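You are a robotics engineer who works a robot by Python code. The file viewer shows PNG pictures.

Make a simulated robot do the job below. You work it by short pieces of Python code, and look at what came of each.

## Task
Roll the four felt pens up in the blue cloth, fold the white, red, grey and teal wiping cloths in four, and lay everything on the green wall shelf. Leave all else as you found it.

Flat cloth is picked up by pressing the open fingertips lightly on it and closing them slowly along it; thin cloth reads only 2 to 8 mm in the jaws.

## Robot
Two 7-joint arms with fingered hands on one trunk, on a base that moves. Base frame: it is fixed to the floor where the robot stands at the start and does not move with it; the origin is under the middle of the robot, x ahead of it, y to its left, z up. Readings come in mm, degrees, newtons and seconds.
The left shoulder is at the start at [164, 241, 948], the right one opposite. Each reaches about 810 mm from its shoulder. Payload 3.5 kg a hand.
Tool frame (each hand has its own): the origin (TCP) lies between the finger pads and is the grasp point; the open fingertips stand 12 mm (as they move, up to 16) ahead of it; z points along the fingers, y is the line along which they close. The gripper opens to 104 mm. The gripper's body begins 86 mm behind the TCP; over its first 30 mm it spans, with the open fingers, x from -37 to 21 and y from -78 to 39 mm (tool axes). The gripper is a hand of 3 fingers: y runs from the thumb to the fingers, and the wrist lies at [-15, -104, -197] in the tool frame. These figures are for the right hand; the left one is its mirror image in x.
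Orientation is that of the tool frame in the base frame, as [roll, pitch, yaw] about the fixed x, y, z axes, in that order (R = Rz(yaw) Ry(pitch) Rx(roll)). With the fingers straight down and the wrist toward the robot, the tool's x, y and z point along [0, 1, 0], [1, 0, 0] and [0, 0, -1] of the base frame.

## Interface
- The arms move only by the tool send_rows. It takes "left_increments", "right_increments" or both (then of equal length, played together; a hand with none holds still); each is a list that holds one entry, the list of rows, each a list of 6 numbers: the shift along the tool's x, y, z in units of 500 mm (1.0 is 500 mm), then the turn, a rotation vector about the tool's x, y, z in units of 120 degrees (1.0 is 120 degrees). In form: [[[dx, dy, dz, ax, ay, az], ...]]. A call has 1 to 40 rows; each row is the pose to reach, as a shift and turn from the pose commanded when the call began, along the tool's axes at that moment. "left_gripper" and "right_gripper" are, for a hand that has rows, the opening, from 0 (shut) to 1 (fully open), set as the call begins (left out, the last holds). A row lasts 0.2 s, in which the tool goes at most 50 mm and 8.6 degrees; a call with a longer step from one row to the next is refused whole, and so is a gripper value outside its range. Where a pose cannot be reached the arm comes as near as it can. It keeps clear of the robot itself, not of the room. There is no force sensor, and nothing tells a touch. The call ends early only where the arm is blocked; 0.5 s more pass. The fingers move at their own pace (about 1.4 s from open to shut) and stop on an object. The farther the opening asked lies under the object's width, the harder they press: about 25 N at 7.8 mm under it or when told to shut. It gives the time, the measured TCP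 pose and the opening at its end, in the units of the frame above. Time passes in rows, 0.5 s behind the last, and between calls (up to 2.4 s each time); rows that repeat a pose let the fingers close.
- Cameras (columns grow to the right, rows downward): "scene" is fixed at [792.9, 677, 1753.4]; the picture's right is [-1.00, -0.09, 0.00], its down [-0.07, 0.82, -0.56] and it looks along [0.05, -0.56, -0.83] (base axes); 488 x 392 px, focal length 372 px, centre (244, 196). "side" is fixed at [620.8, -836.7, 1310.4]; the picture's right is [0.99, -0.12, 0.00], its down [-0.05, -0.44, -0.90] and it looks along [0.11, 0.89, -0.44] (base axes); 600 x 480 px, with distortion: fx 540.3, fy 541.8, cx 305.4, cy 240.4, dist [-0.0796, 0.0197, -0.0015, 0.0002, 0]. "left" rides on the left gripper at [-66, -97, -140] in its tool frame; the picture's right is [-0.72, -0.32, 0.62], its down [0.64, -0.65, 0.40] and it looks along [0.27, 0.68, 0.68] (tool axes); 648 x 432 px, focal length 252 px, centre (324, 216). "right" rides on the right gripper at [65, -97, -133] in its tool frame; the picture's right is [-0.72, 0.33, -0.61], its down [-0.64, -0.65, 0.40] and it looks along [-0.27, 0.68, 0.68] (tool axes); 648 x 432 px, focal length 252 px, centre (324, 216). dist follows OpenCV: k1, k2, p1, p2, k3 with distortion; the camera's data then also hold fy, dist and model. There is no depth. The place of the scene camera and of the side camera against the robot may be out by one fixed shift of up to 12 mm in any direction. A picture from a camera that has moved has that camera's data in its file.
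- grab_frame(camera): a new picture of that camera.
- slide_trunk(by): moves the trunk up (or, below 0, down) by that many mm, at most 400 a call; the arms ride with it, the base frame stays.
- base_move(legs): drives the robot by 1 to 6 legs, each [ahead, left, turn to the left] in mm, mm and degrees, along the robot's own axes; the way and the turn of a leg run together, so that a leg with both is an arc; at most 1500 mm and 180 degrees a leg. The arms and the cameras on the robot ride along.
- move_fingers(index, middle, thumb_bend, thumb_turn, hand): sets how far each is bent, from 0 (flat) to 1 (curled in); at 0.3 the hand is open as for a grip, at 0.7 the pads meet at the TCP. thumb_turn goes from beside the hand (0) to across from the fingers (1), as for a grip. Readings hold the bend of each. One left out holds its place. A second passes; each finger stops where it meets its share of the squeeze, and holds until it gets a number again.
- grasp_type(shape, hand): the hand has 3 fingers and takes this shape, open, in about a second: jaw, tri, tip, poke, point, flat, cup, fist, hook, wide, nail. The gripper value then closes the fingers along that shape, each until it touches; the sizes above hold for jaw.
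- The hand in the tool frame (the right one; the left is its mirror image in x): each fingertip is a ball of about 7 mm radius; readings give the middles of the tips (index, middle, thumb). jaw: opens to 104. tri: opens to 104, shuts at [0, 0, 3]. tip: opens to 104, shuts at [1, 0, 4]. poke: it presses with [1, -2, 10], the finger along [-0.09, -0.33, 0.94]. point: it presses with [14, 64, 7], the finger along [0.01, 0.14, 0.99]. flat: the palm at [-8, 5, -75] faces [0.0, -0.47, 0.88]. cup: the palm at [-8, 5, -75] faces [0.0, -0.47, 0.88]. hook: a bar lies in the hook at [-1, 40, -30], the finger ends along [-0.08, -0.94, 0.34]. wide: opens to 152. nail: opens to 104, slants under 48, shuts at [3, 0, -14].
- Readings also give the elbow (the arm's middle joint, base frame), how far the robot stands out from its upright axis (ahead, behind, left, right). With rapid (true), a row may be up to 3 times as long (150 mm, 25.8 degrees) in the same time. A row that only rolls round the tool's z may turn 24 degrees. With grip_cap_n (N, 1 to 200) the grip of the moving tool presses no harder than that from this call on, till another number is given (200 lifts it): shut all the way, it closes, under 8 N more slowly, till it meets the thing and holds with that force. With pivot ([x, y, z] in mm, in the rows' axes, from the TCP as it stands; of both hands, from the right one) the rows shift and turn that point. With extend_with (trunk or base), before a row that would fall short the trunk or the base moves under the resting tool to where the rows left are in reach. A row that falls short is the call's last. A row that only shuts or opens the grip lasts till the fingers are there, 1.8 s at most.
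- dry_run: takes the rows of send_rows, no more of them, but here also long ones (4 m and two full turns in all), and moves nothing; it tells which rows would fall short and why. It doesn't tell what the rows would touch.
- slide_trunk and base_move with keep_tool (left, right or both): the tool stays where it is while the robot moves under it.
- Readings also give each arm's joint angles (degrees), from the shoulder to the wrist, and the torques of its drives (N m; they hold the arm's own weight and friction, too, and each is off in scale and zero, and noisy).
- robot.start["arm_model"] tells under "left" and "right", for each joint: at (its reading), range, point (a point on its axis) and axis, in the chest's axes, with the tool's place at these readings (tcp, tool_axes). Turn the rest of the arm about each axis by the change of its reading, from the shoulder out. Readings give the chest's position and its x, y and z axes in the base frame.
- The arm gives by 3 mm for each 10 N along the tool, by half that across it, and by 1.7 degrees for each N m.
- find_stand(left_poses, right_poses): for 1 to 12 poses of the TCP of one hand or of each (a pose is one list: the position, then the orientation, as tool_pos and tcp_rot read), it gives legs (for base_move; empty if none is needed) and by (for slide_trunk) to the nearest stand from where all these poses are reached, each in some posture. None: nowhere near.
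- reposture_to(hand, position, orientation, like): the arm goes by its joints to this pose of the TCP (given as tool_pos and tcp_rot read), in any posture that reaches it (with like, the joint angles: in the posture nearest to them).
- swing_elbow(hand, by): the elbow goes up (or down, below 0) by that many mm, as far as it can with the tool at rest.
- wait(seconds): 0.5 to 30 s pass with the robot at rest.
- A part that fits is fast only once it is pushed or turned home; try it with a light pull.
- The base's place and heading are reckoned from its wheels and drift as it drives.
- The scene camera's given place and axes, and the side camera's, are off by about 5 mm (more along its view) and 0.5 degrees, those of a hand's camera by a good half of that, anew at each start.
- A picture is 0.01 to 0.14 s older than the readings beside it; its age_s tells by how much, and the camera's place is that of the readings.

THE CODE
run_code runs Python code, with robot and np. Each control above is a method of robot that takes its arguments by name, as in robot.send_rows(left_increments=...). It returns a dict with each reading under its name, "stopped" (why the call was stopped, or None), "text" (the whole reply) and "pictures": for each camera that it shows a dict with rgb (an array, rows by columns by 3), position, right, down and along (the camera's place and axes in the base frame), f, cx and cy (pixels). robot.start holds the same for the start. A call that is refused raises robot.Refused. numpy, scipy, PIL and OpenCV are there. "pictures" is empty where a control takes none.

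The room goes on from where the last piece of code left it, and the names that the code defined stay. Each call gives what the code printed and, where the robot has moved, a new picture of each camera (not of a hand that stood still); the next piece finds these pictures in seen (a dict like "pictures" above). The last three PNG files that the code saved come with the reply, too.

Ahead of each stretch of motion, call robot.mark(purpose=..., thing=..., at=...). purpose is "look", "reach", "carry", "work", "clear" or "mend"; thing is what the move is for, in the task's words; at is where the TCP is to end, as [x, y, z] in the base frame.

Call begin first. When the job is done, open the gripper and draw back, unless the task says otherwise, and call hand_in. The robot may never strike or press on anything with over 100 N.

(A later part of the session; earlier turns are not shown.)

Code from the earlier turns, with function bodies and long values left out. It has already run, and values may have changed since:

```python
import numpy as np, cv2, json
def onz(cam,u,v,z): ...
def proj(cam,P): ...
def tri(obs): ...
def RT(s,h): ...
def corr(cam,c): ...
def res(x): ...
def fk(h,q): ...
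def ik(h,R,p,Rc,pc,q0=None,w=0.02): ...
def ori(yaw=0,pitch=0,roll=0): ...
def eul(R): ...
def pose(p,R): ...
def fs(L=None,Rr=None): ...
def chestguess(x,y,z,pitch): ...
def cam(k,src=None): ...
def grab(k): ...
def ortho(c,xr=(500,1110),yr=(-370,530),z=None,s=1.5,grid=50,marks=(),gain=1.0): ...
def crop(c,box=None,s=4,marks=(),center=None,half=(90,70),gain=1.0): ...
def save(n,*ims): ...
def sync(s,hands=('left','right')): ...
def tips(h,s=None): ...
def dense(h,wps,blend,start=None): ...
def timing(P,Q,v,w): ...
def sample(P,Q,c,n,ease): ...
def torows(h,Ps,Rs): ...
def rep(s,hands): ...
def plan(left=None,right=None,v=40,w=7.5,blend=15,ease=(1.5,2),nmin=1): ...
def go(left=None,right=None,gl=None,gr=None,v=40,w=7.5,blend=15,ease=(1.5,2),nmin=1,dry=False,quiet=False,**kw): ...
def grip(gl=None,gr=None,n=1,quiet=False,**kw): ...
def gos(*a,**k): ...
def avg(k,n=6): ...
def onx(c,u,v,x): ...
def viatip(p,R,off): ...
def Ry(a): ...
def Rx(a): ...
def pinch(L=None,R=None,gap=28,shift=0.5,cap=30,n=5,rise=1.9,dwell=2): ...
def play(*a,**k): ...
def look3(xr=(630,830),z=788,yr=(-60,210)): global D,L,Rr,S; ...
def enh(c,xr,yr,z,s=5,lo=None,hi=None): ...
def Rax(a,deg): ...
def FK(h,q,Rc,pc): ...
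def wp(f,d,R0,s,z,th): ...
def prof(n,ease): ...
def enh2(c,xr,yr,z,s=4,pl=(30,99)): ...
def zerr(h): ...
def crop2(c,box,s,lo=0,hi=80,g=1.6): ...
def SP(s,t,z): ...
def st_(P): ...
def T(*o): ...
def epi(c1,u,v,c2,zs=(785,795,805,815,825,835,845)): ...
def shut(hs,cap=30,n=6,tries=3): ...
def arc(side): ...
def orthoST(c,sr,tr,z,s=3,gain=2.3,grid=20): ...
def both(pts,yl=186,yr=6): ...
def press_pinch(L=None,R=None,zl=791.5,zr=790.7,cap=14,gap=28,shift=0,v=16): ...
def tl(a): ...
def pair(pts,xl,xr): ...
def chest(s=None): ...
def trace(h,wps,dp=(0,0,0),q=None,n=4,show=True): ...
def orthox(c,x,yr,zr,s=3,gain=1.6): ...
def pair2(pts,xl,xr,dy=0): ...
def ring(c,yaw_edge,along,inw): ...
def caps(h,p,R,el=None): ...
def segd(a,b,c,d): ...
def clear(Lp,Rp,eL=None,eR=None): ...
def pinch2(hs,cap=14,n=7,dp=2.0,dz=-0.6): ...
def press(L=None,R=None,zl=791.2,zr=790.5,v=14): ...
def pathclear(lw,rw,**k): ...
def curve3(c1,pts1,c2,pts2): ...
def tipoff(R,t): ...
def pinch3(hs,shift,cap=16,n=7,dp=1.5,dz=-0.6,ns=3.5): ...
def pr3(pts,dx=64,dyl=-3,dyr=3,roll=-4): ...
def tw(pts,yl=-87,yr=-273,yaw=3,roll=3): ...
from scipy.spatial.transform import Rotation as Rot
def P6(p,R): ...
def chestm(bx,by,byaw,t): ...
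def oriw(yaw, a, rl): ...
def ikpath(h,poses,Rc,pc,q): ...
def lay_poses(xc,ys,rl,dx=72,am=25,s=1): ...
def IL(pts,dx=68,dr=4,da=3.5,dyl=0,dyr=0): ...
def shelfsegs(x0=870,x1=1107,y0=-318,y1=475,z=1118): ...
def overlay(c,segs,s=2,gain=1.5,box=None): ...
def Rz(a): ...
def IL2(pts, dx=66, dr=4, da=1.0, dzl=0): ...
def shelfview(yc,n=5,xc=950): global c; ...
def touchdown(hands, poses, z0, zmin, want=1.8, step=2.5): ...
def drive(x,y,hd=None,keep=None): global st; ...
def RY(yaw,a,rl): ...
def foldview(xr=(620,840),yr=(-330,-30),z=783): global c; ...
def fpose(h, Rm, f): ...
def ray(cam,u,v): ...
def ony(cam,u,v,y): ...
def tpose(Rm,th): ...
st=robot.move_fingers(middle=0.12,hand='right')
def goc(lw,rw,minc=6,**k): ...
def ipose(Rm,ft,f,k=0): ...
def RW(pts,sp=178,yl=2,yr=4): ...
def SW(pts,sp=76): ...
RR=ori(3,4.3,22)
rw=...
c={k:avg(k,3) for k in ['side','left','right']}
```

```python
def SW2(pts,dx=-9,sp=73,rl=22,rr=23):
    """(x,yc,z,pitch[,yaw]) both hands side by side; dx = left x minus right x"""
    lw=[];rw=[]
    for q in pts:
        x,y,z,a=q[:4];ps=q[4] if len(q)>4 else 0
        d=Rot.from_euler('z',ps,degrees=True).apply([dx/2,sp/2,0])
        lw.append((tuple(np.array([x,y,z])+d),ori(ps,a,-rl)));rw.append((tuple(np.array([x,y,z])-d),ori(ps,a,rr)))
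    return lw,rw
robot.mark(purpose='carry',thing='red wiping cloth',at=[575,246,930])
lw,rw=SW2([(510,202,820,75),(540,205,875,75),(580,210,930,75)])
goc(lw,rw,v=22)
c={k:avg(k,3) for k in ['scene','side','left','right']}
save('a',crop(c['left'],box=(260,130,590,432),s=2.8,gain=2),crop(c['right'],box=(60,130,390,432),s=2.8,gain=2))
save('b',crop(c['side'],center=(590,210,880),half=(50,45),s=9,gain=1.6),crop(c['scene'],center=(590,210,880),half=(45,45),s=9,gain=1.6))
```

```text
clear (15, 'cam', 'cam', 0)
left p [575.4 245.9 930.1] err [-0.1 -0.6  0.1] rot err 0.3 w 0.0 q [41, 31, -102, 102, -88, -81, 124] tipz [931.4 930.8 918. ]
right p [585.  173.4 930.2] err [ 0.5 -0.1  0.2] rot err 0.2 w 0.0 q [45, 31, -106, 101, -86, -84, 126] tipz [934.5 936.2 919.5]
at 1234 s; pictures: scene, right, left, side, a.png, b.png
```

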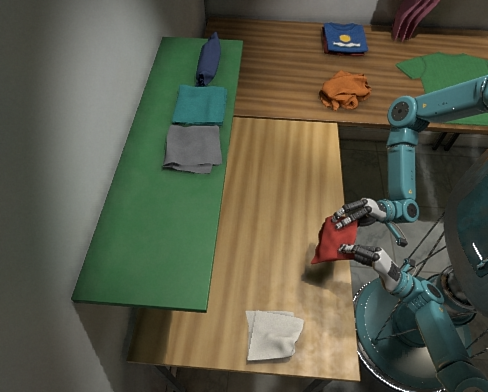

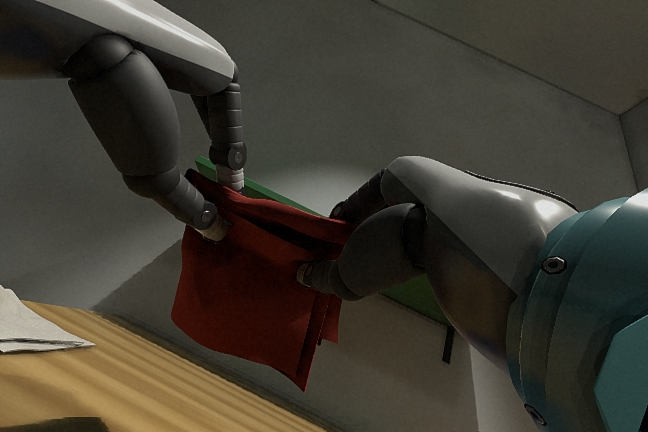

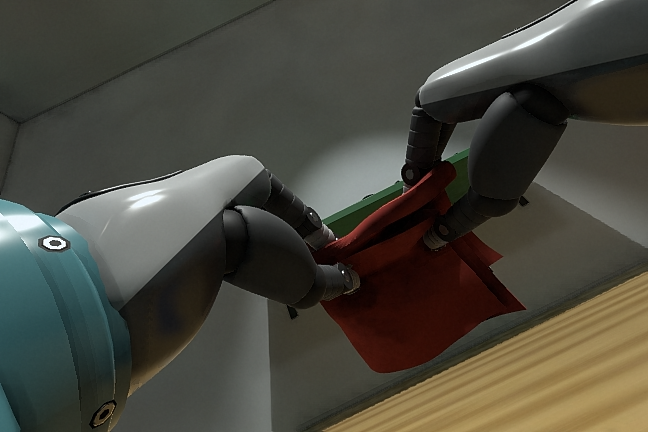

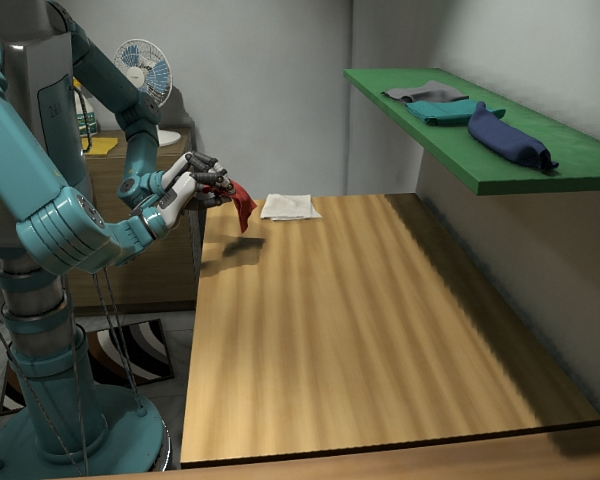

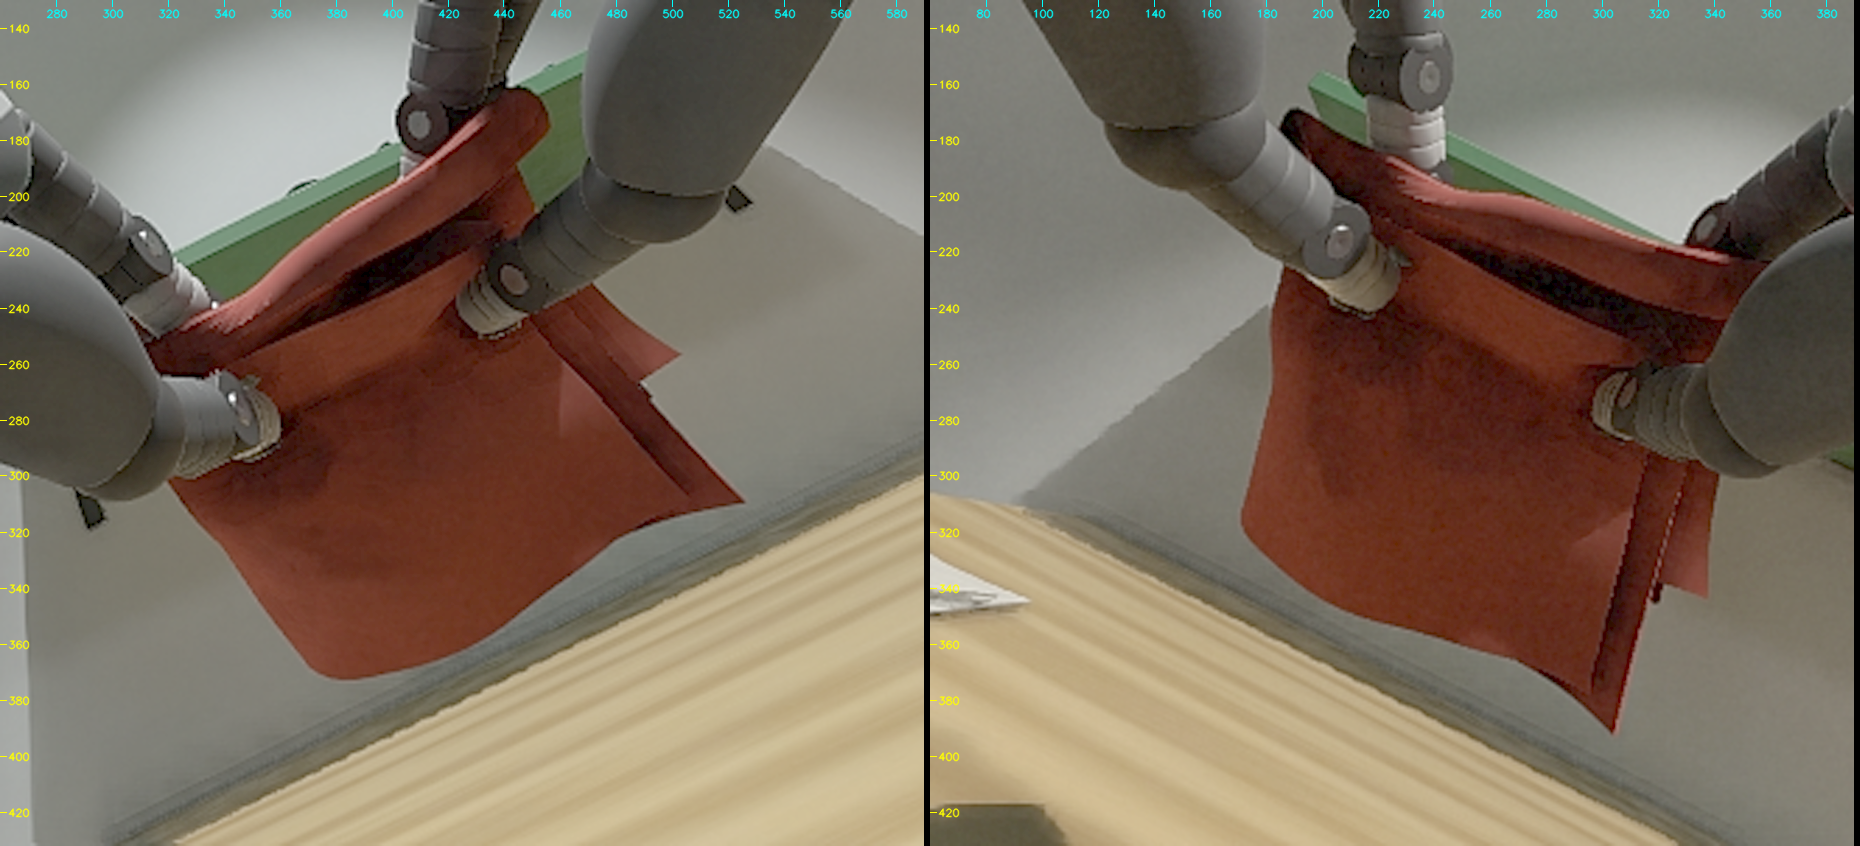

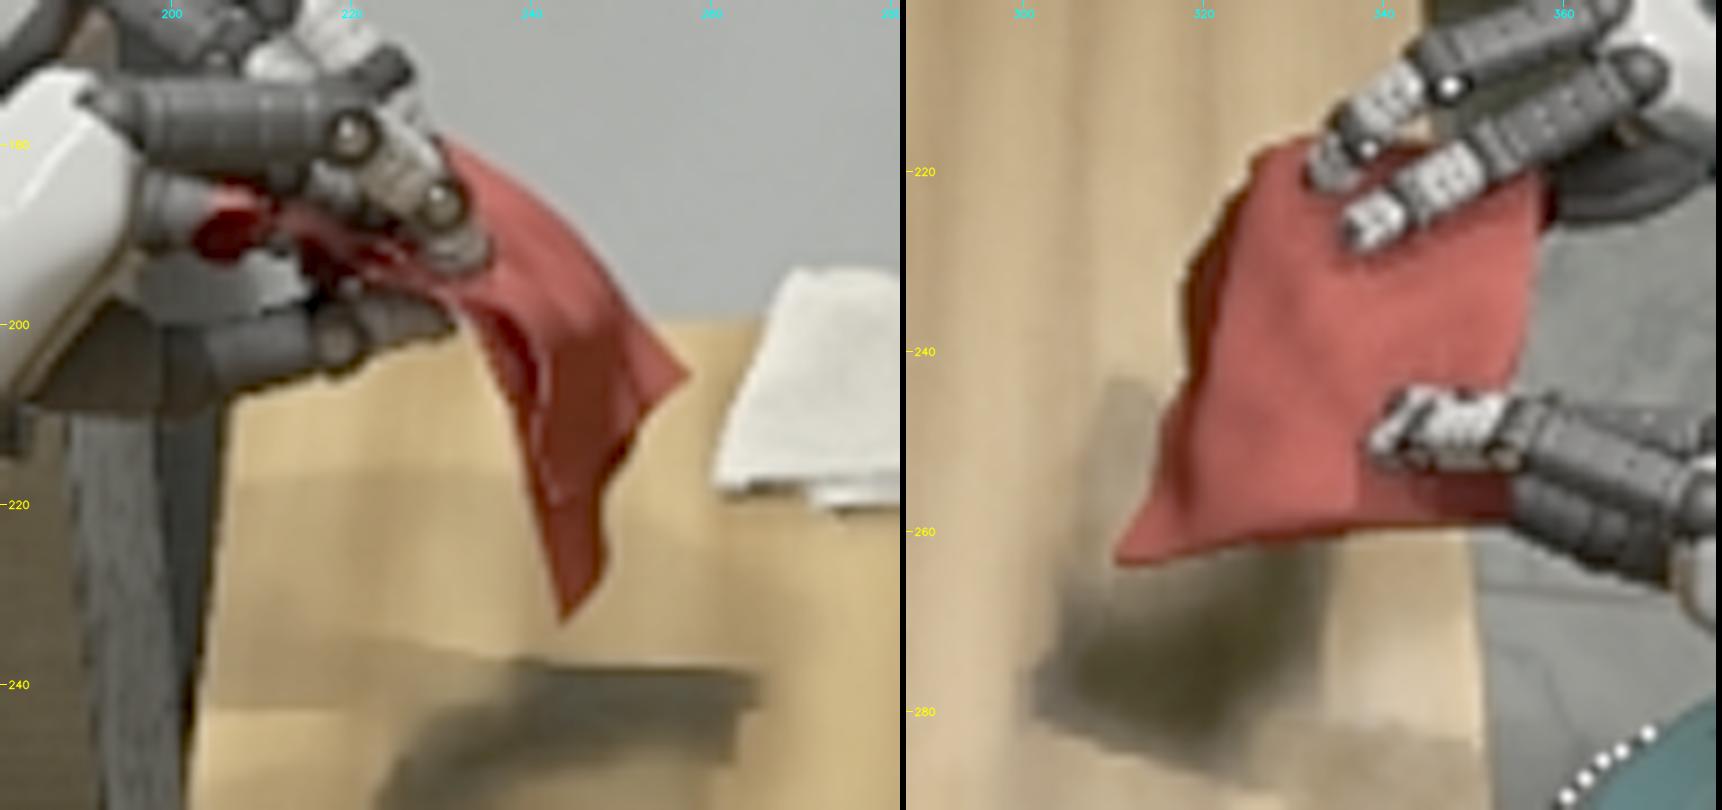

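```python
print(T((c['left'],525,309),(c['right'],304,391)),T((c['left'],375,371),(c['right'],172,320)),T((c['left'],503,256),(c['right'],337,343)))
robot.mark(purpose='carry',thing='red wiping cloth',at=[930,291,1250])
lw,rw=SW2([(690,210,1060,75),(760,210,1180,75),(780,210,1250,75)])
goc(lw,rw,v=36,ease=(2,3))
drive(305,252,0)
c={k:avg(k,3) for k in ['scene','side','left','right']}
save('a',crop(c['left'],box=(160,130,590,432),s=2.2,gain=2),crop(c['right'],box=(60,130,490,432),s=2.2,gain=2))
save('b',crop(c['side'],center=(950,255,1190),half=(50,45),s=9,gain=1.6),crop(c['scene'],center=(950,255,1190),half=(60,60),s=7,gain=1.6))
```

```text
[606.1 146.3 858.1] s,t,z [616.7 -89.1 858.1] [1.1, 1.1]
[644.5 255.5 859.2] s,t,z [692.9  -2.  859.2] [2.8, 2.8]
[600.  138.1 891.8] s,t,z [608.  -94.4 891.8] [1.3, 1.3]
[606.1 146.3 858.1] [644.5 255.5 859.2] [600.  138.1 891.8]
clear (15, 'cam', 'cam', 0)
left p [ 775.4  246.1 1250. ] err [-0.1 -0.4  0. ] rot err 0.2 w 0.0 q [81, 32, -79, 107, -34, -54, 104] tipz [1251.3 1250.7 1237.9]
right p [ 784.7  173.2 1249.9] err [ 0.2 -0.3 -0.1] rot err 0.2 w 0.0 q [86, 34, -85, 106, -35, -54, 111] tipz [1254.2 1255.9 1239.2]
base None [298.0, 250.7, -0.0] [927.2, 279.9, 1249.3] [936.0, 206.9, 1249.2]
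at 1239 s; pictures: scene, right, left, side, a.png, b.png
```

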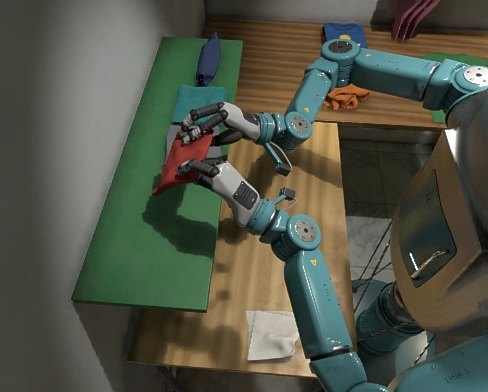

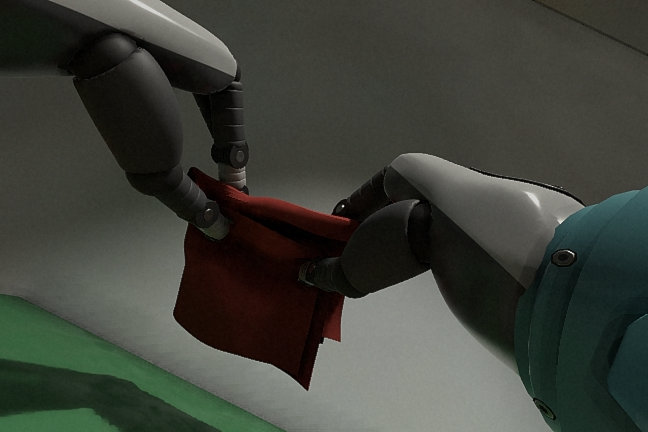

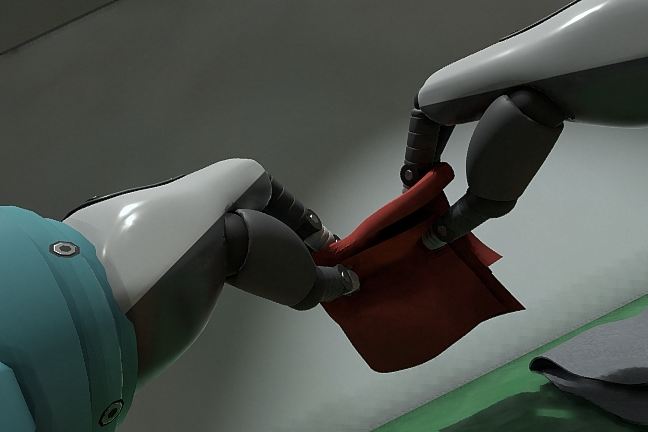

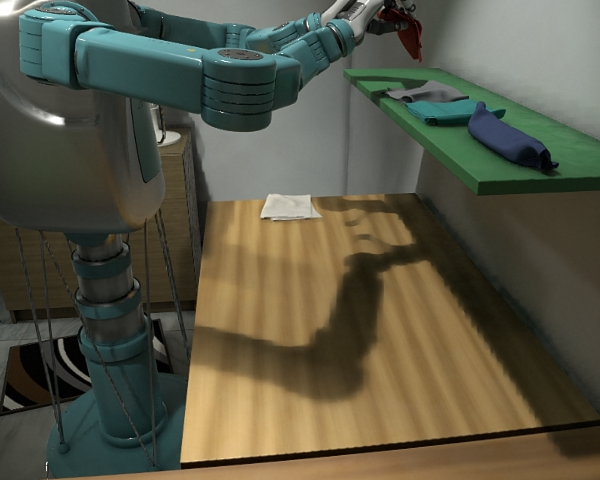

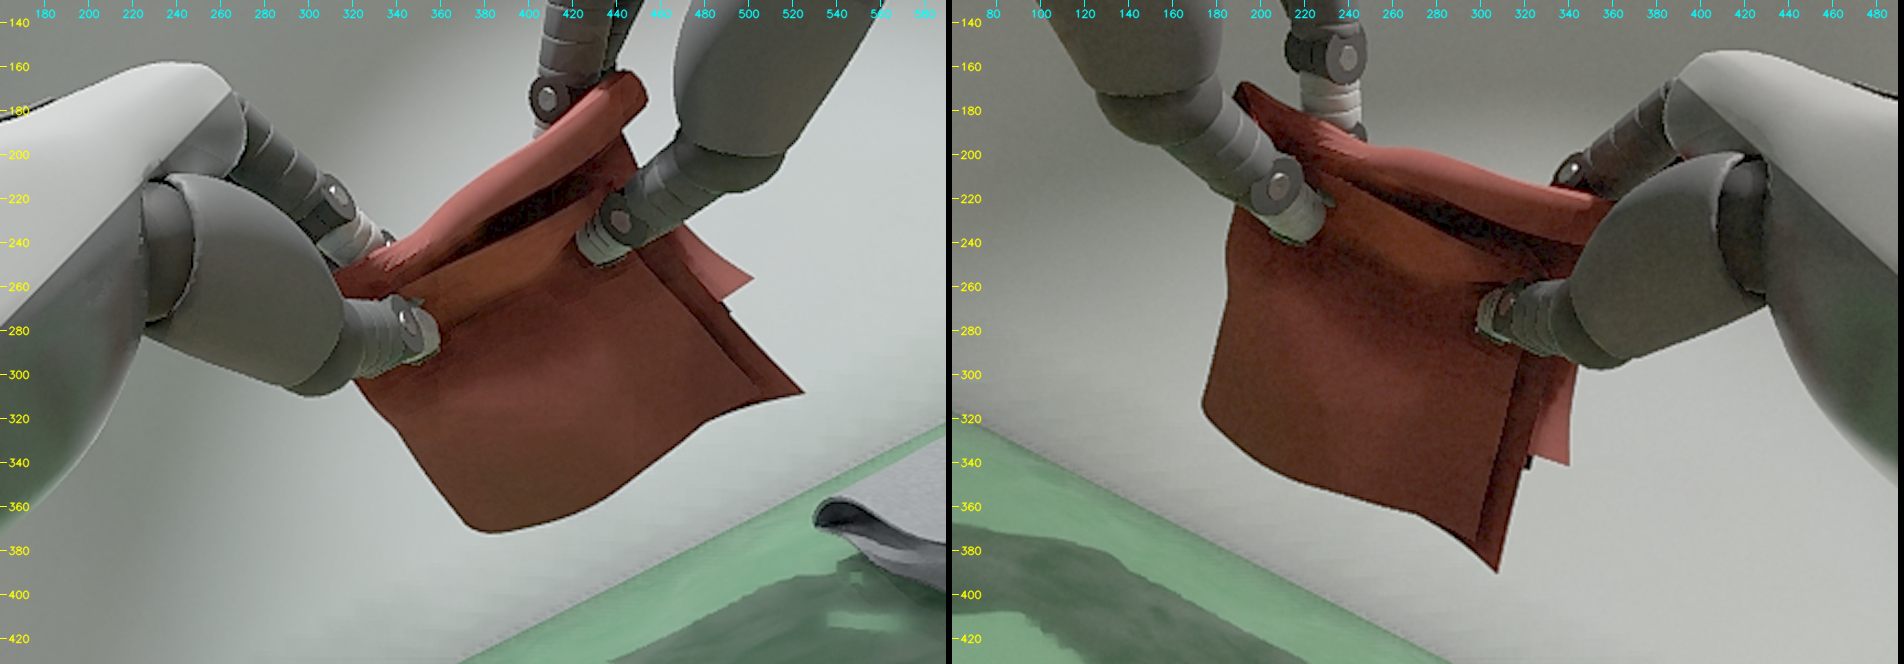

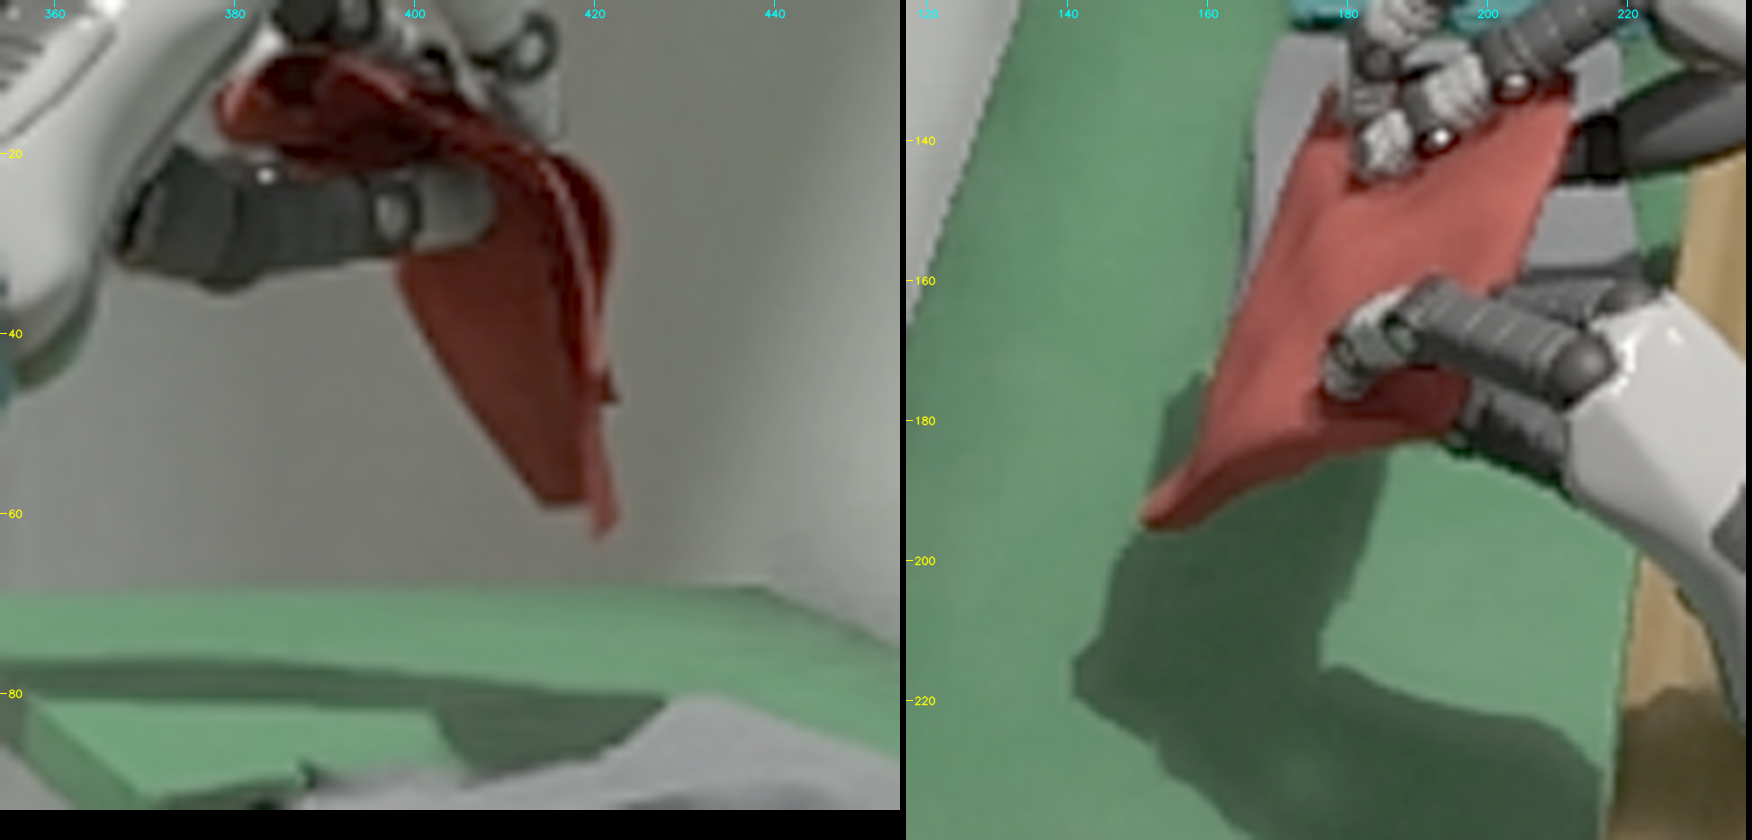

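```python
robot.mark(purpose='carry',thing='red wiping cloth',at=[928,301,1146])
lw,rw=SW2([(995,262,1232,75),(1020,265,1210,75)])
goc(lw,rw,v=22,ease=(1.5,3),quiet=True)
lw,rw=SW2([(1003,265,1192,73),(978,265,1172,65),(953,265,1156,55),(932,265,1146,46)])
goc(lw,rw,v=13,w=5,ease=(1.5,3))
c={k:avg(k,3) for k in ['scene','side','left','right']}
save('a',crop(c['left'],box=(160,130,590,432),s=2.2,gain=2),crop(c['right'],box=(60,130,490,432),s=2.2,gain=2))
save('b',crop(c['side'],center=(950,255,1150),half=(50,45),s=9,gain=1.6),crop(c['scene'],center=(950,255,1150),half=(60,60),s=7,gain=1.6))
```

```text
clear (15, 'cam', 'cam', 0)
clear (15, 'cam', 'cam', 0)
left p [ 927.   301.1 1146.2] err [-0.5 -0.4  0.2] rot err 0.2 w 0.0 q [84, 36, -82, 109, -1, -55, 98] tipz [1146.5 1143.  1135.8]
right p [ 935.1  227.9 1146.2] err [-1.4 -0.6  0.2] rot err 0.1 w 0.0 q [88, 31, -88, 104, -1, -55, 103] tipz [1148.  1145.5 1135.8]
at 1244 s; pictures: scene, right, left, side, a.png, b.png
```

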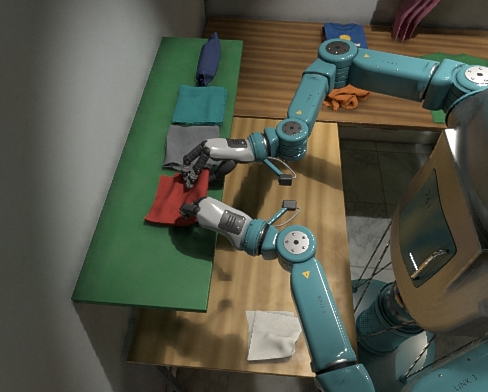

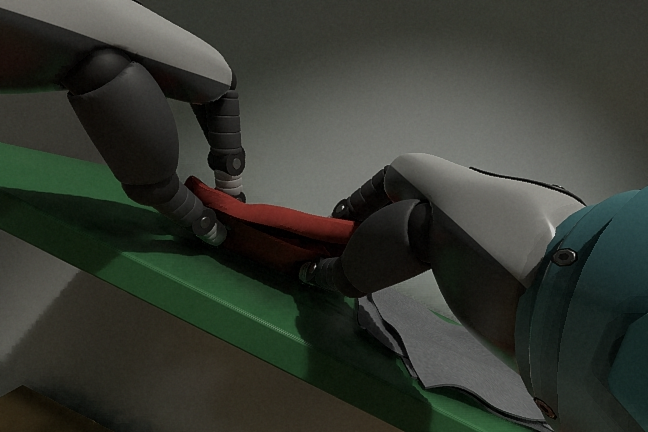

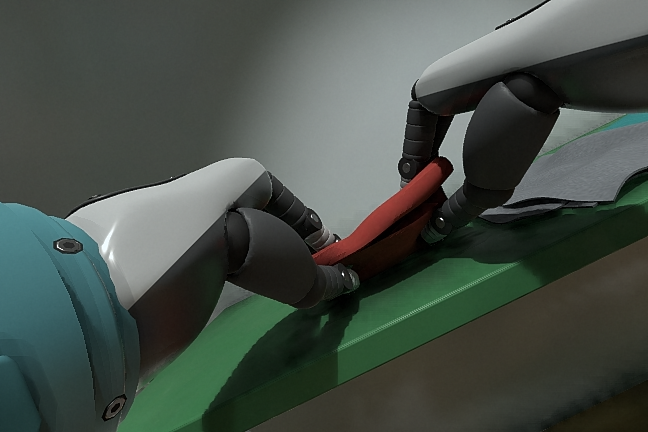

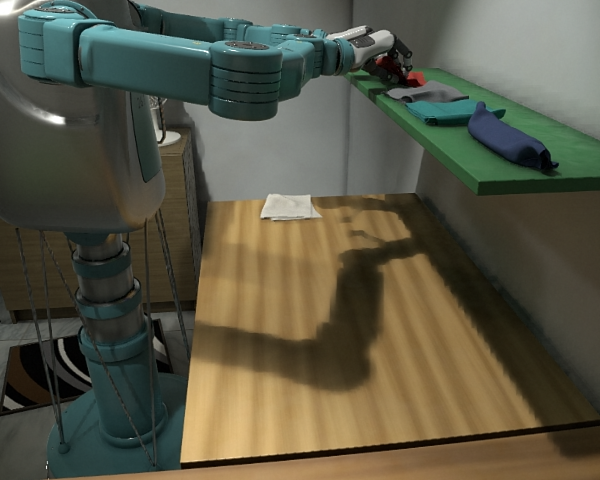

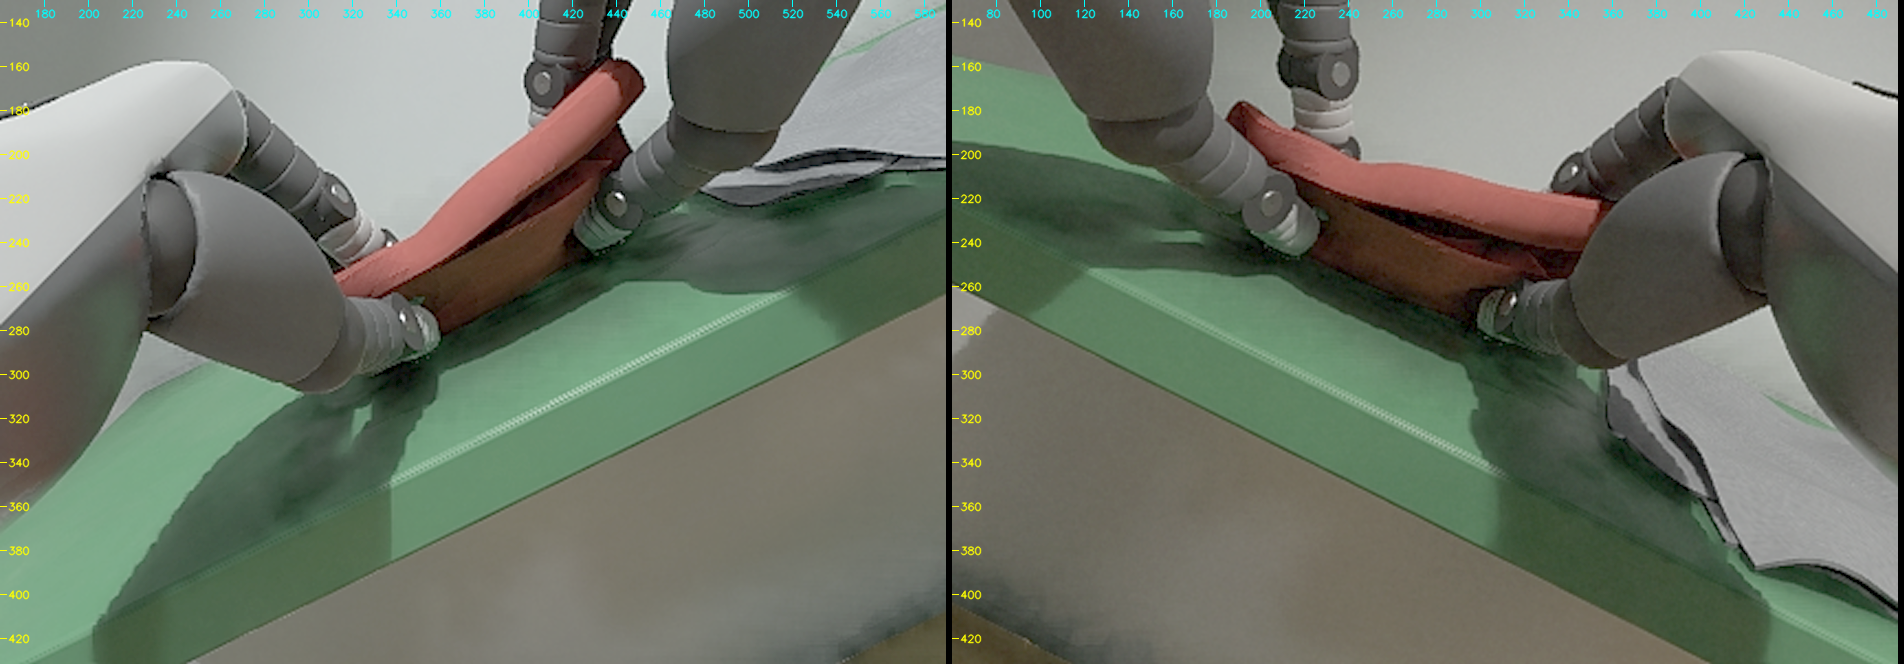

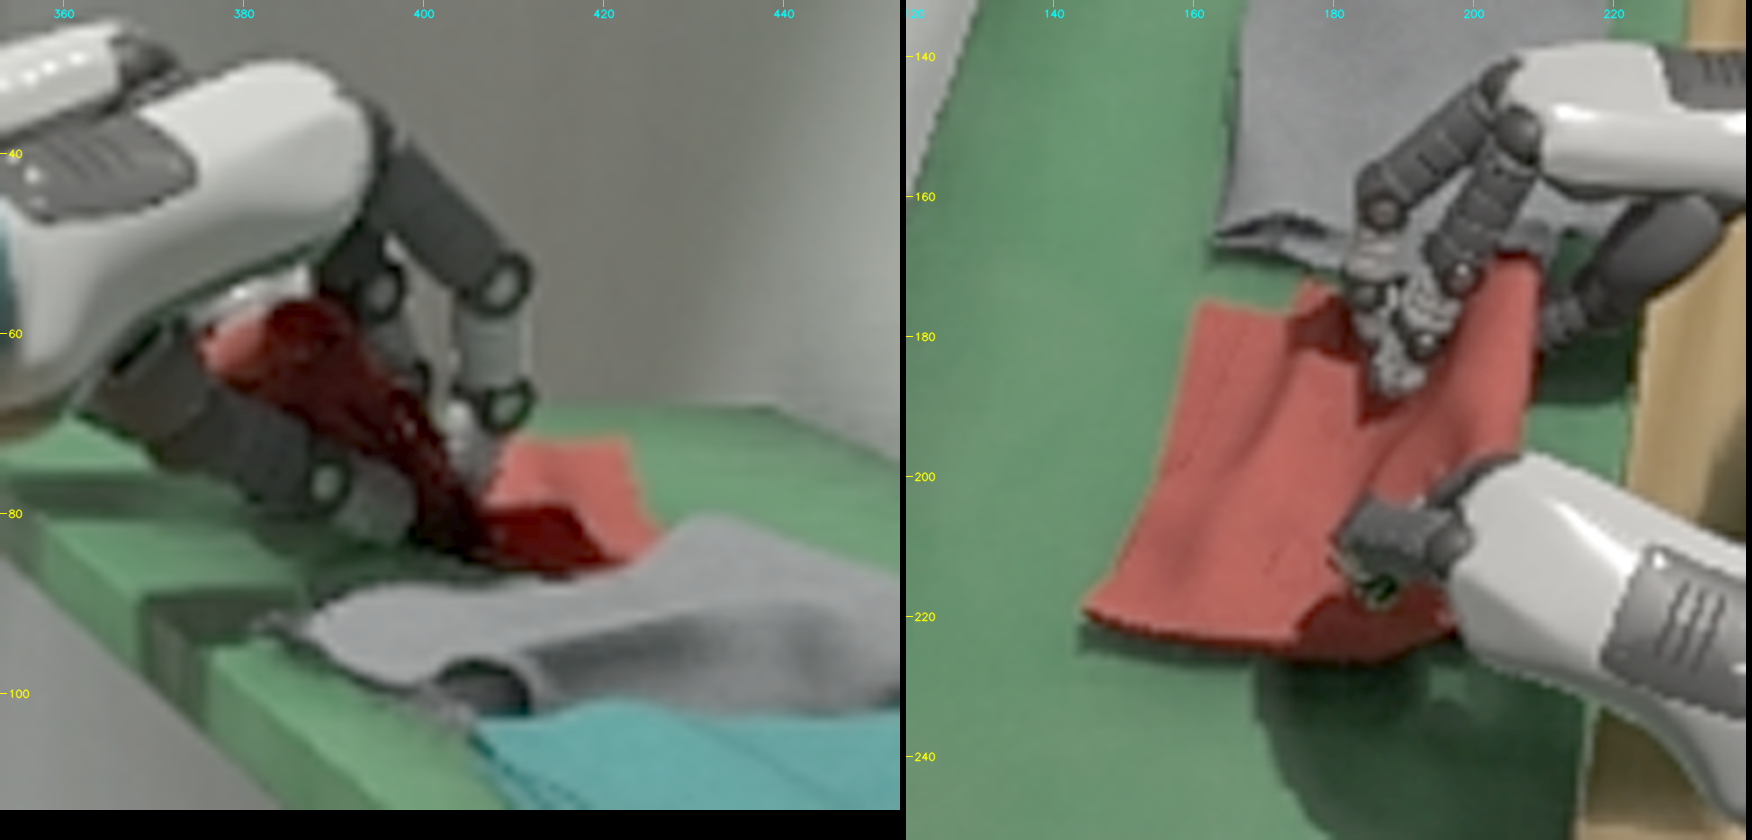

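```python
robot.mark(purpose='clear',thing='red wiping cloth',at=[840,305,1200])
lw,rw=SW2([(931,265,1150,45)])
goc(lw,rw,gl=22,gr=22,v=10,nmin=2,quiet=True)
lw,rw=SW2([(915,265,1160,43),(885,265,1164,40),(862,265,1185,32),(865,265,1225,18)],sp=76)
goc(lw,rw,gl=52,gr=52,v=18,ease=(1,2))
shelfview(260)
```

```text
clear (15, 'cam', 'cam', 0)
clear (16, 'cam', 'cam', 0)
left p [ 859.7  302.5 1225.2] err [-0.8 -0.5  0.2] rot err 0.2 w 51.0 q [104, 36, -75, 109, 55, -72, 82] tipz [1234.6 1229.3 1211.8]
right p [ 867.4  226.5 1225.7] err [-2.1 -0.5  0.7] rot err 0.2 w 49.6 q [107, 30, -79, 105, 55, -69, 85] tipz [1234.5 1228.5 1213.1]
at 1247 s; pictures: scene, right, left, side, a.png, b.png, c.png
```

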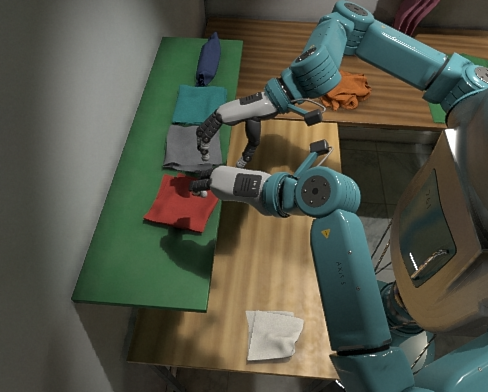

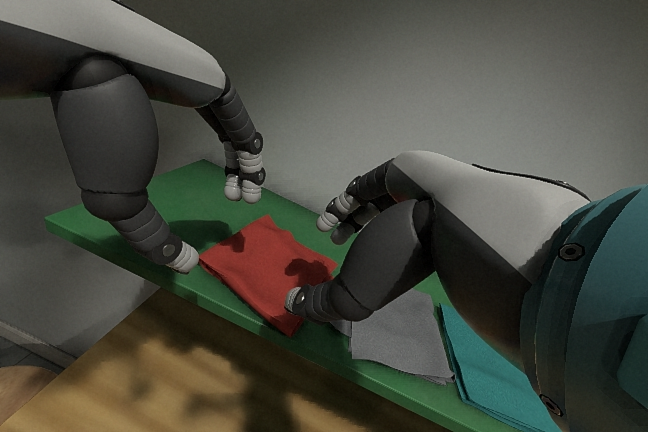

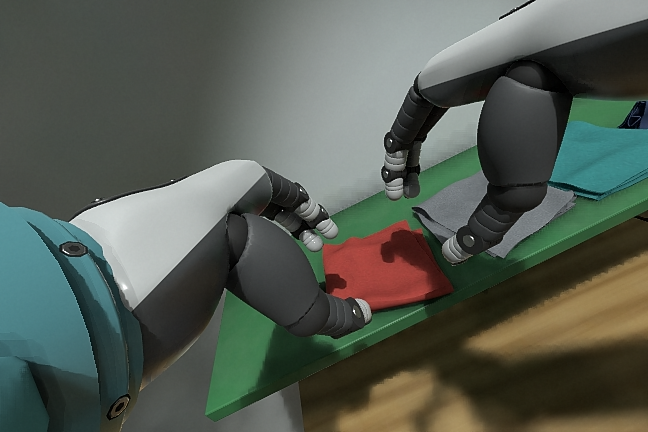

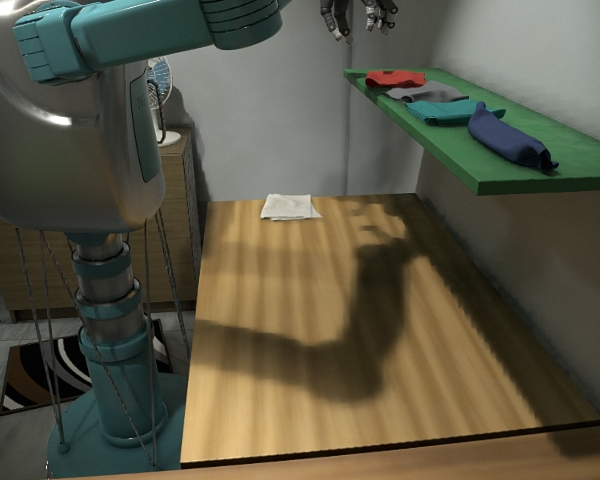

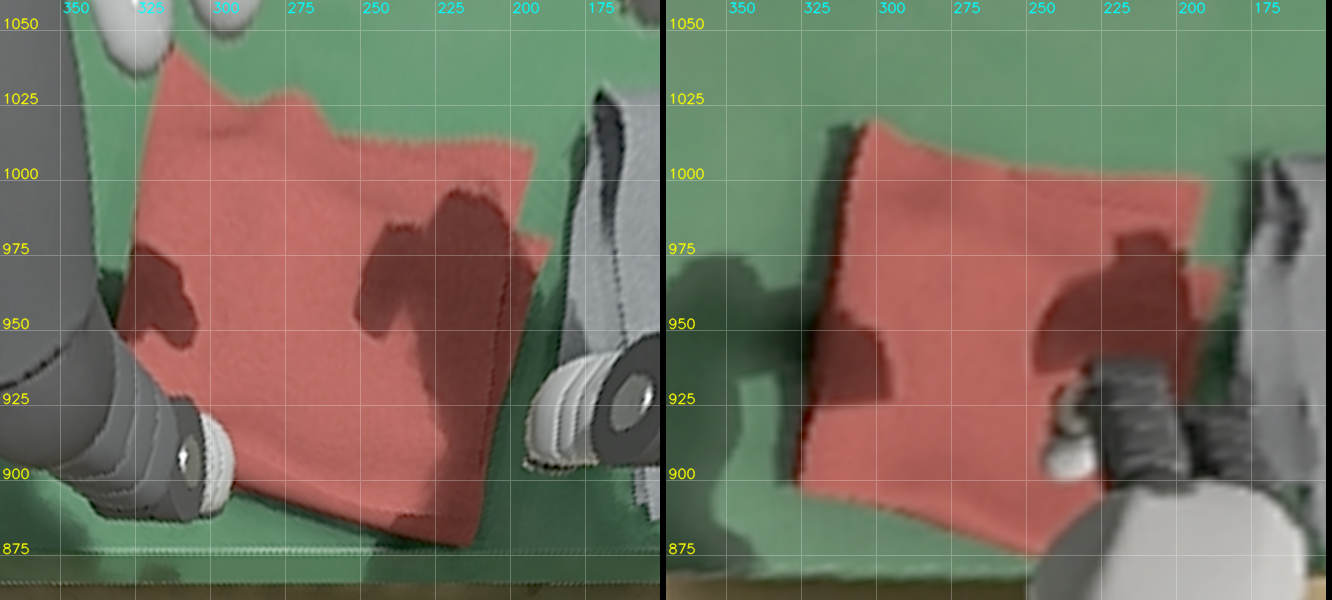

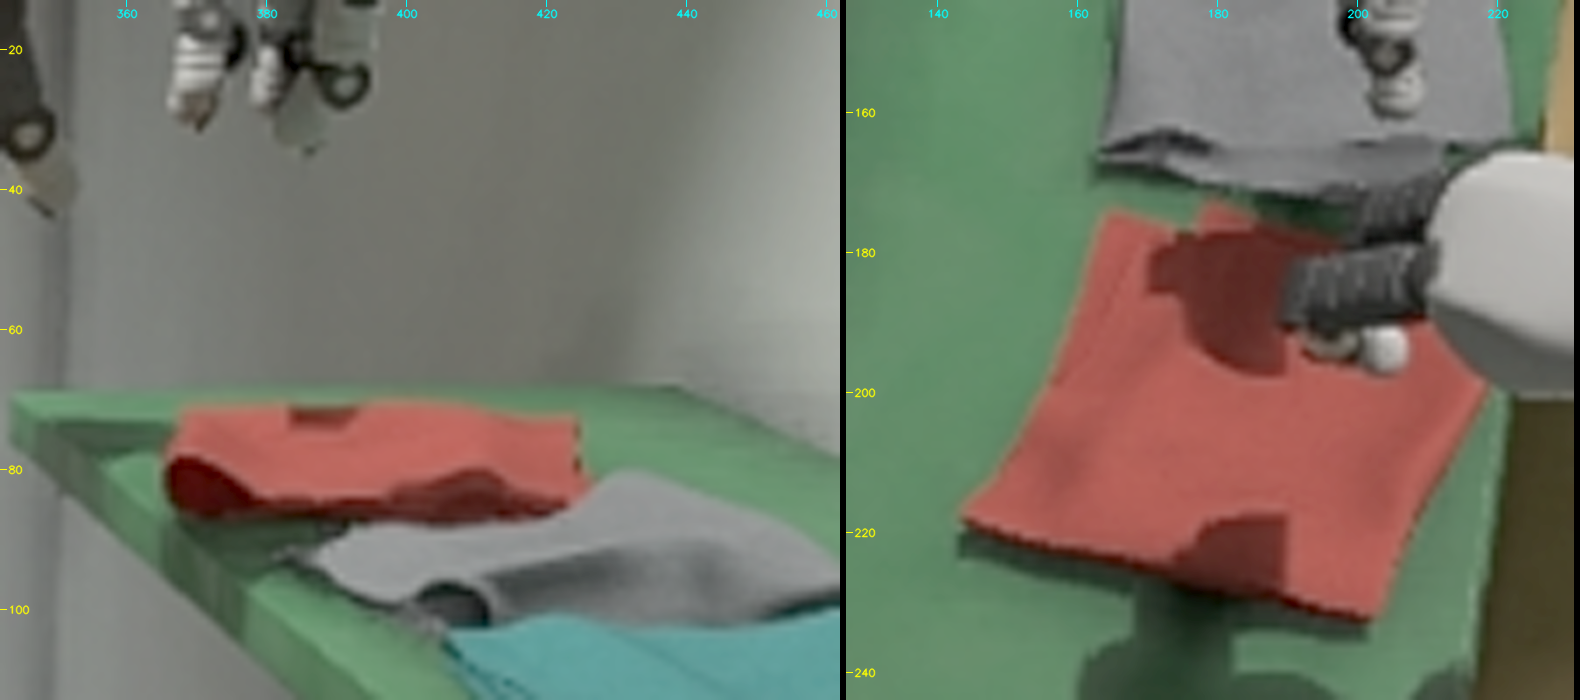

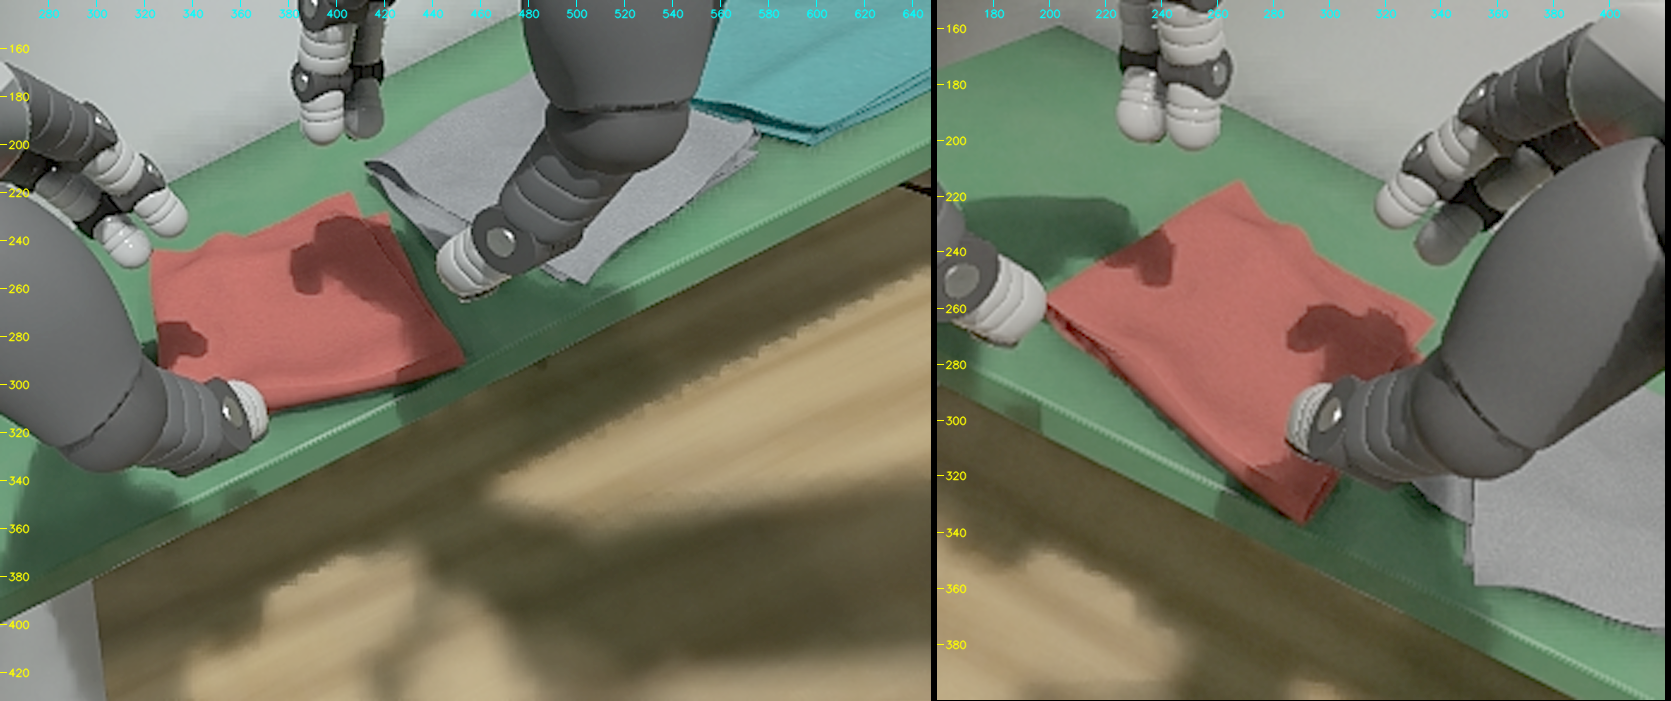

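```python
robot.mark(purpose='work',thing='red wiping cloth',at=[972,295,1136])
def SW3(pts,sp=73): return SW2(pts,dx=0,sp=sp,rl=22,rr=22)
lw,rw=SW3([(930,261,1190,8,-6),(947,260,1160,4.3,-9),(948,260,1145,4.3,-9)])
print(go(*SW3([(930,261,1190,8,-6),(948,260,1136,4.3,-9),(972,259,1136,4.3,0)]),dry=True,quiet=True))
goc(lw,rw,v=22,ease=(1.5,3),quiet=True)
print(zerr('left'),zerr('right'))
go(*SW3([(948,260,1136,4.3,-9)]),v=4,ease=(1,2))
c={k:avg(k,3) for k in ['left','right']}
save('a',ortho(c['left'],(860,1060),(150,370),z=1126,s=4,gain=1.8,grid=25),ortho(c['right'],(860,1060),(150,370),z=1126,s=4,gain=2,grid=25))
```

```text
True
clear (12, 'cam', 'cam', 3)
0.5999999999996817 0.5
left p [ 953.   296.2 1138.5] err [-0.7  0.1  2.5] rot err 0.2 w 51.8 q [96, 23, -75, 71, 74, -59, 47] tipz [1140.  1133.6 1133. ]
right p [ 940.4  224.  1137.7] err [-1.9  0.1  1.7] rot err 0.3 w 49.8 q [101, 20, -83, 80, 59, -67, 80] tipz [1138.8 1132.6 1132.9]
at 1250 s; pictures: scene, right, left, side, a.png
```

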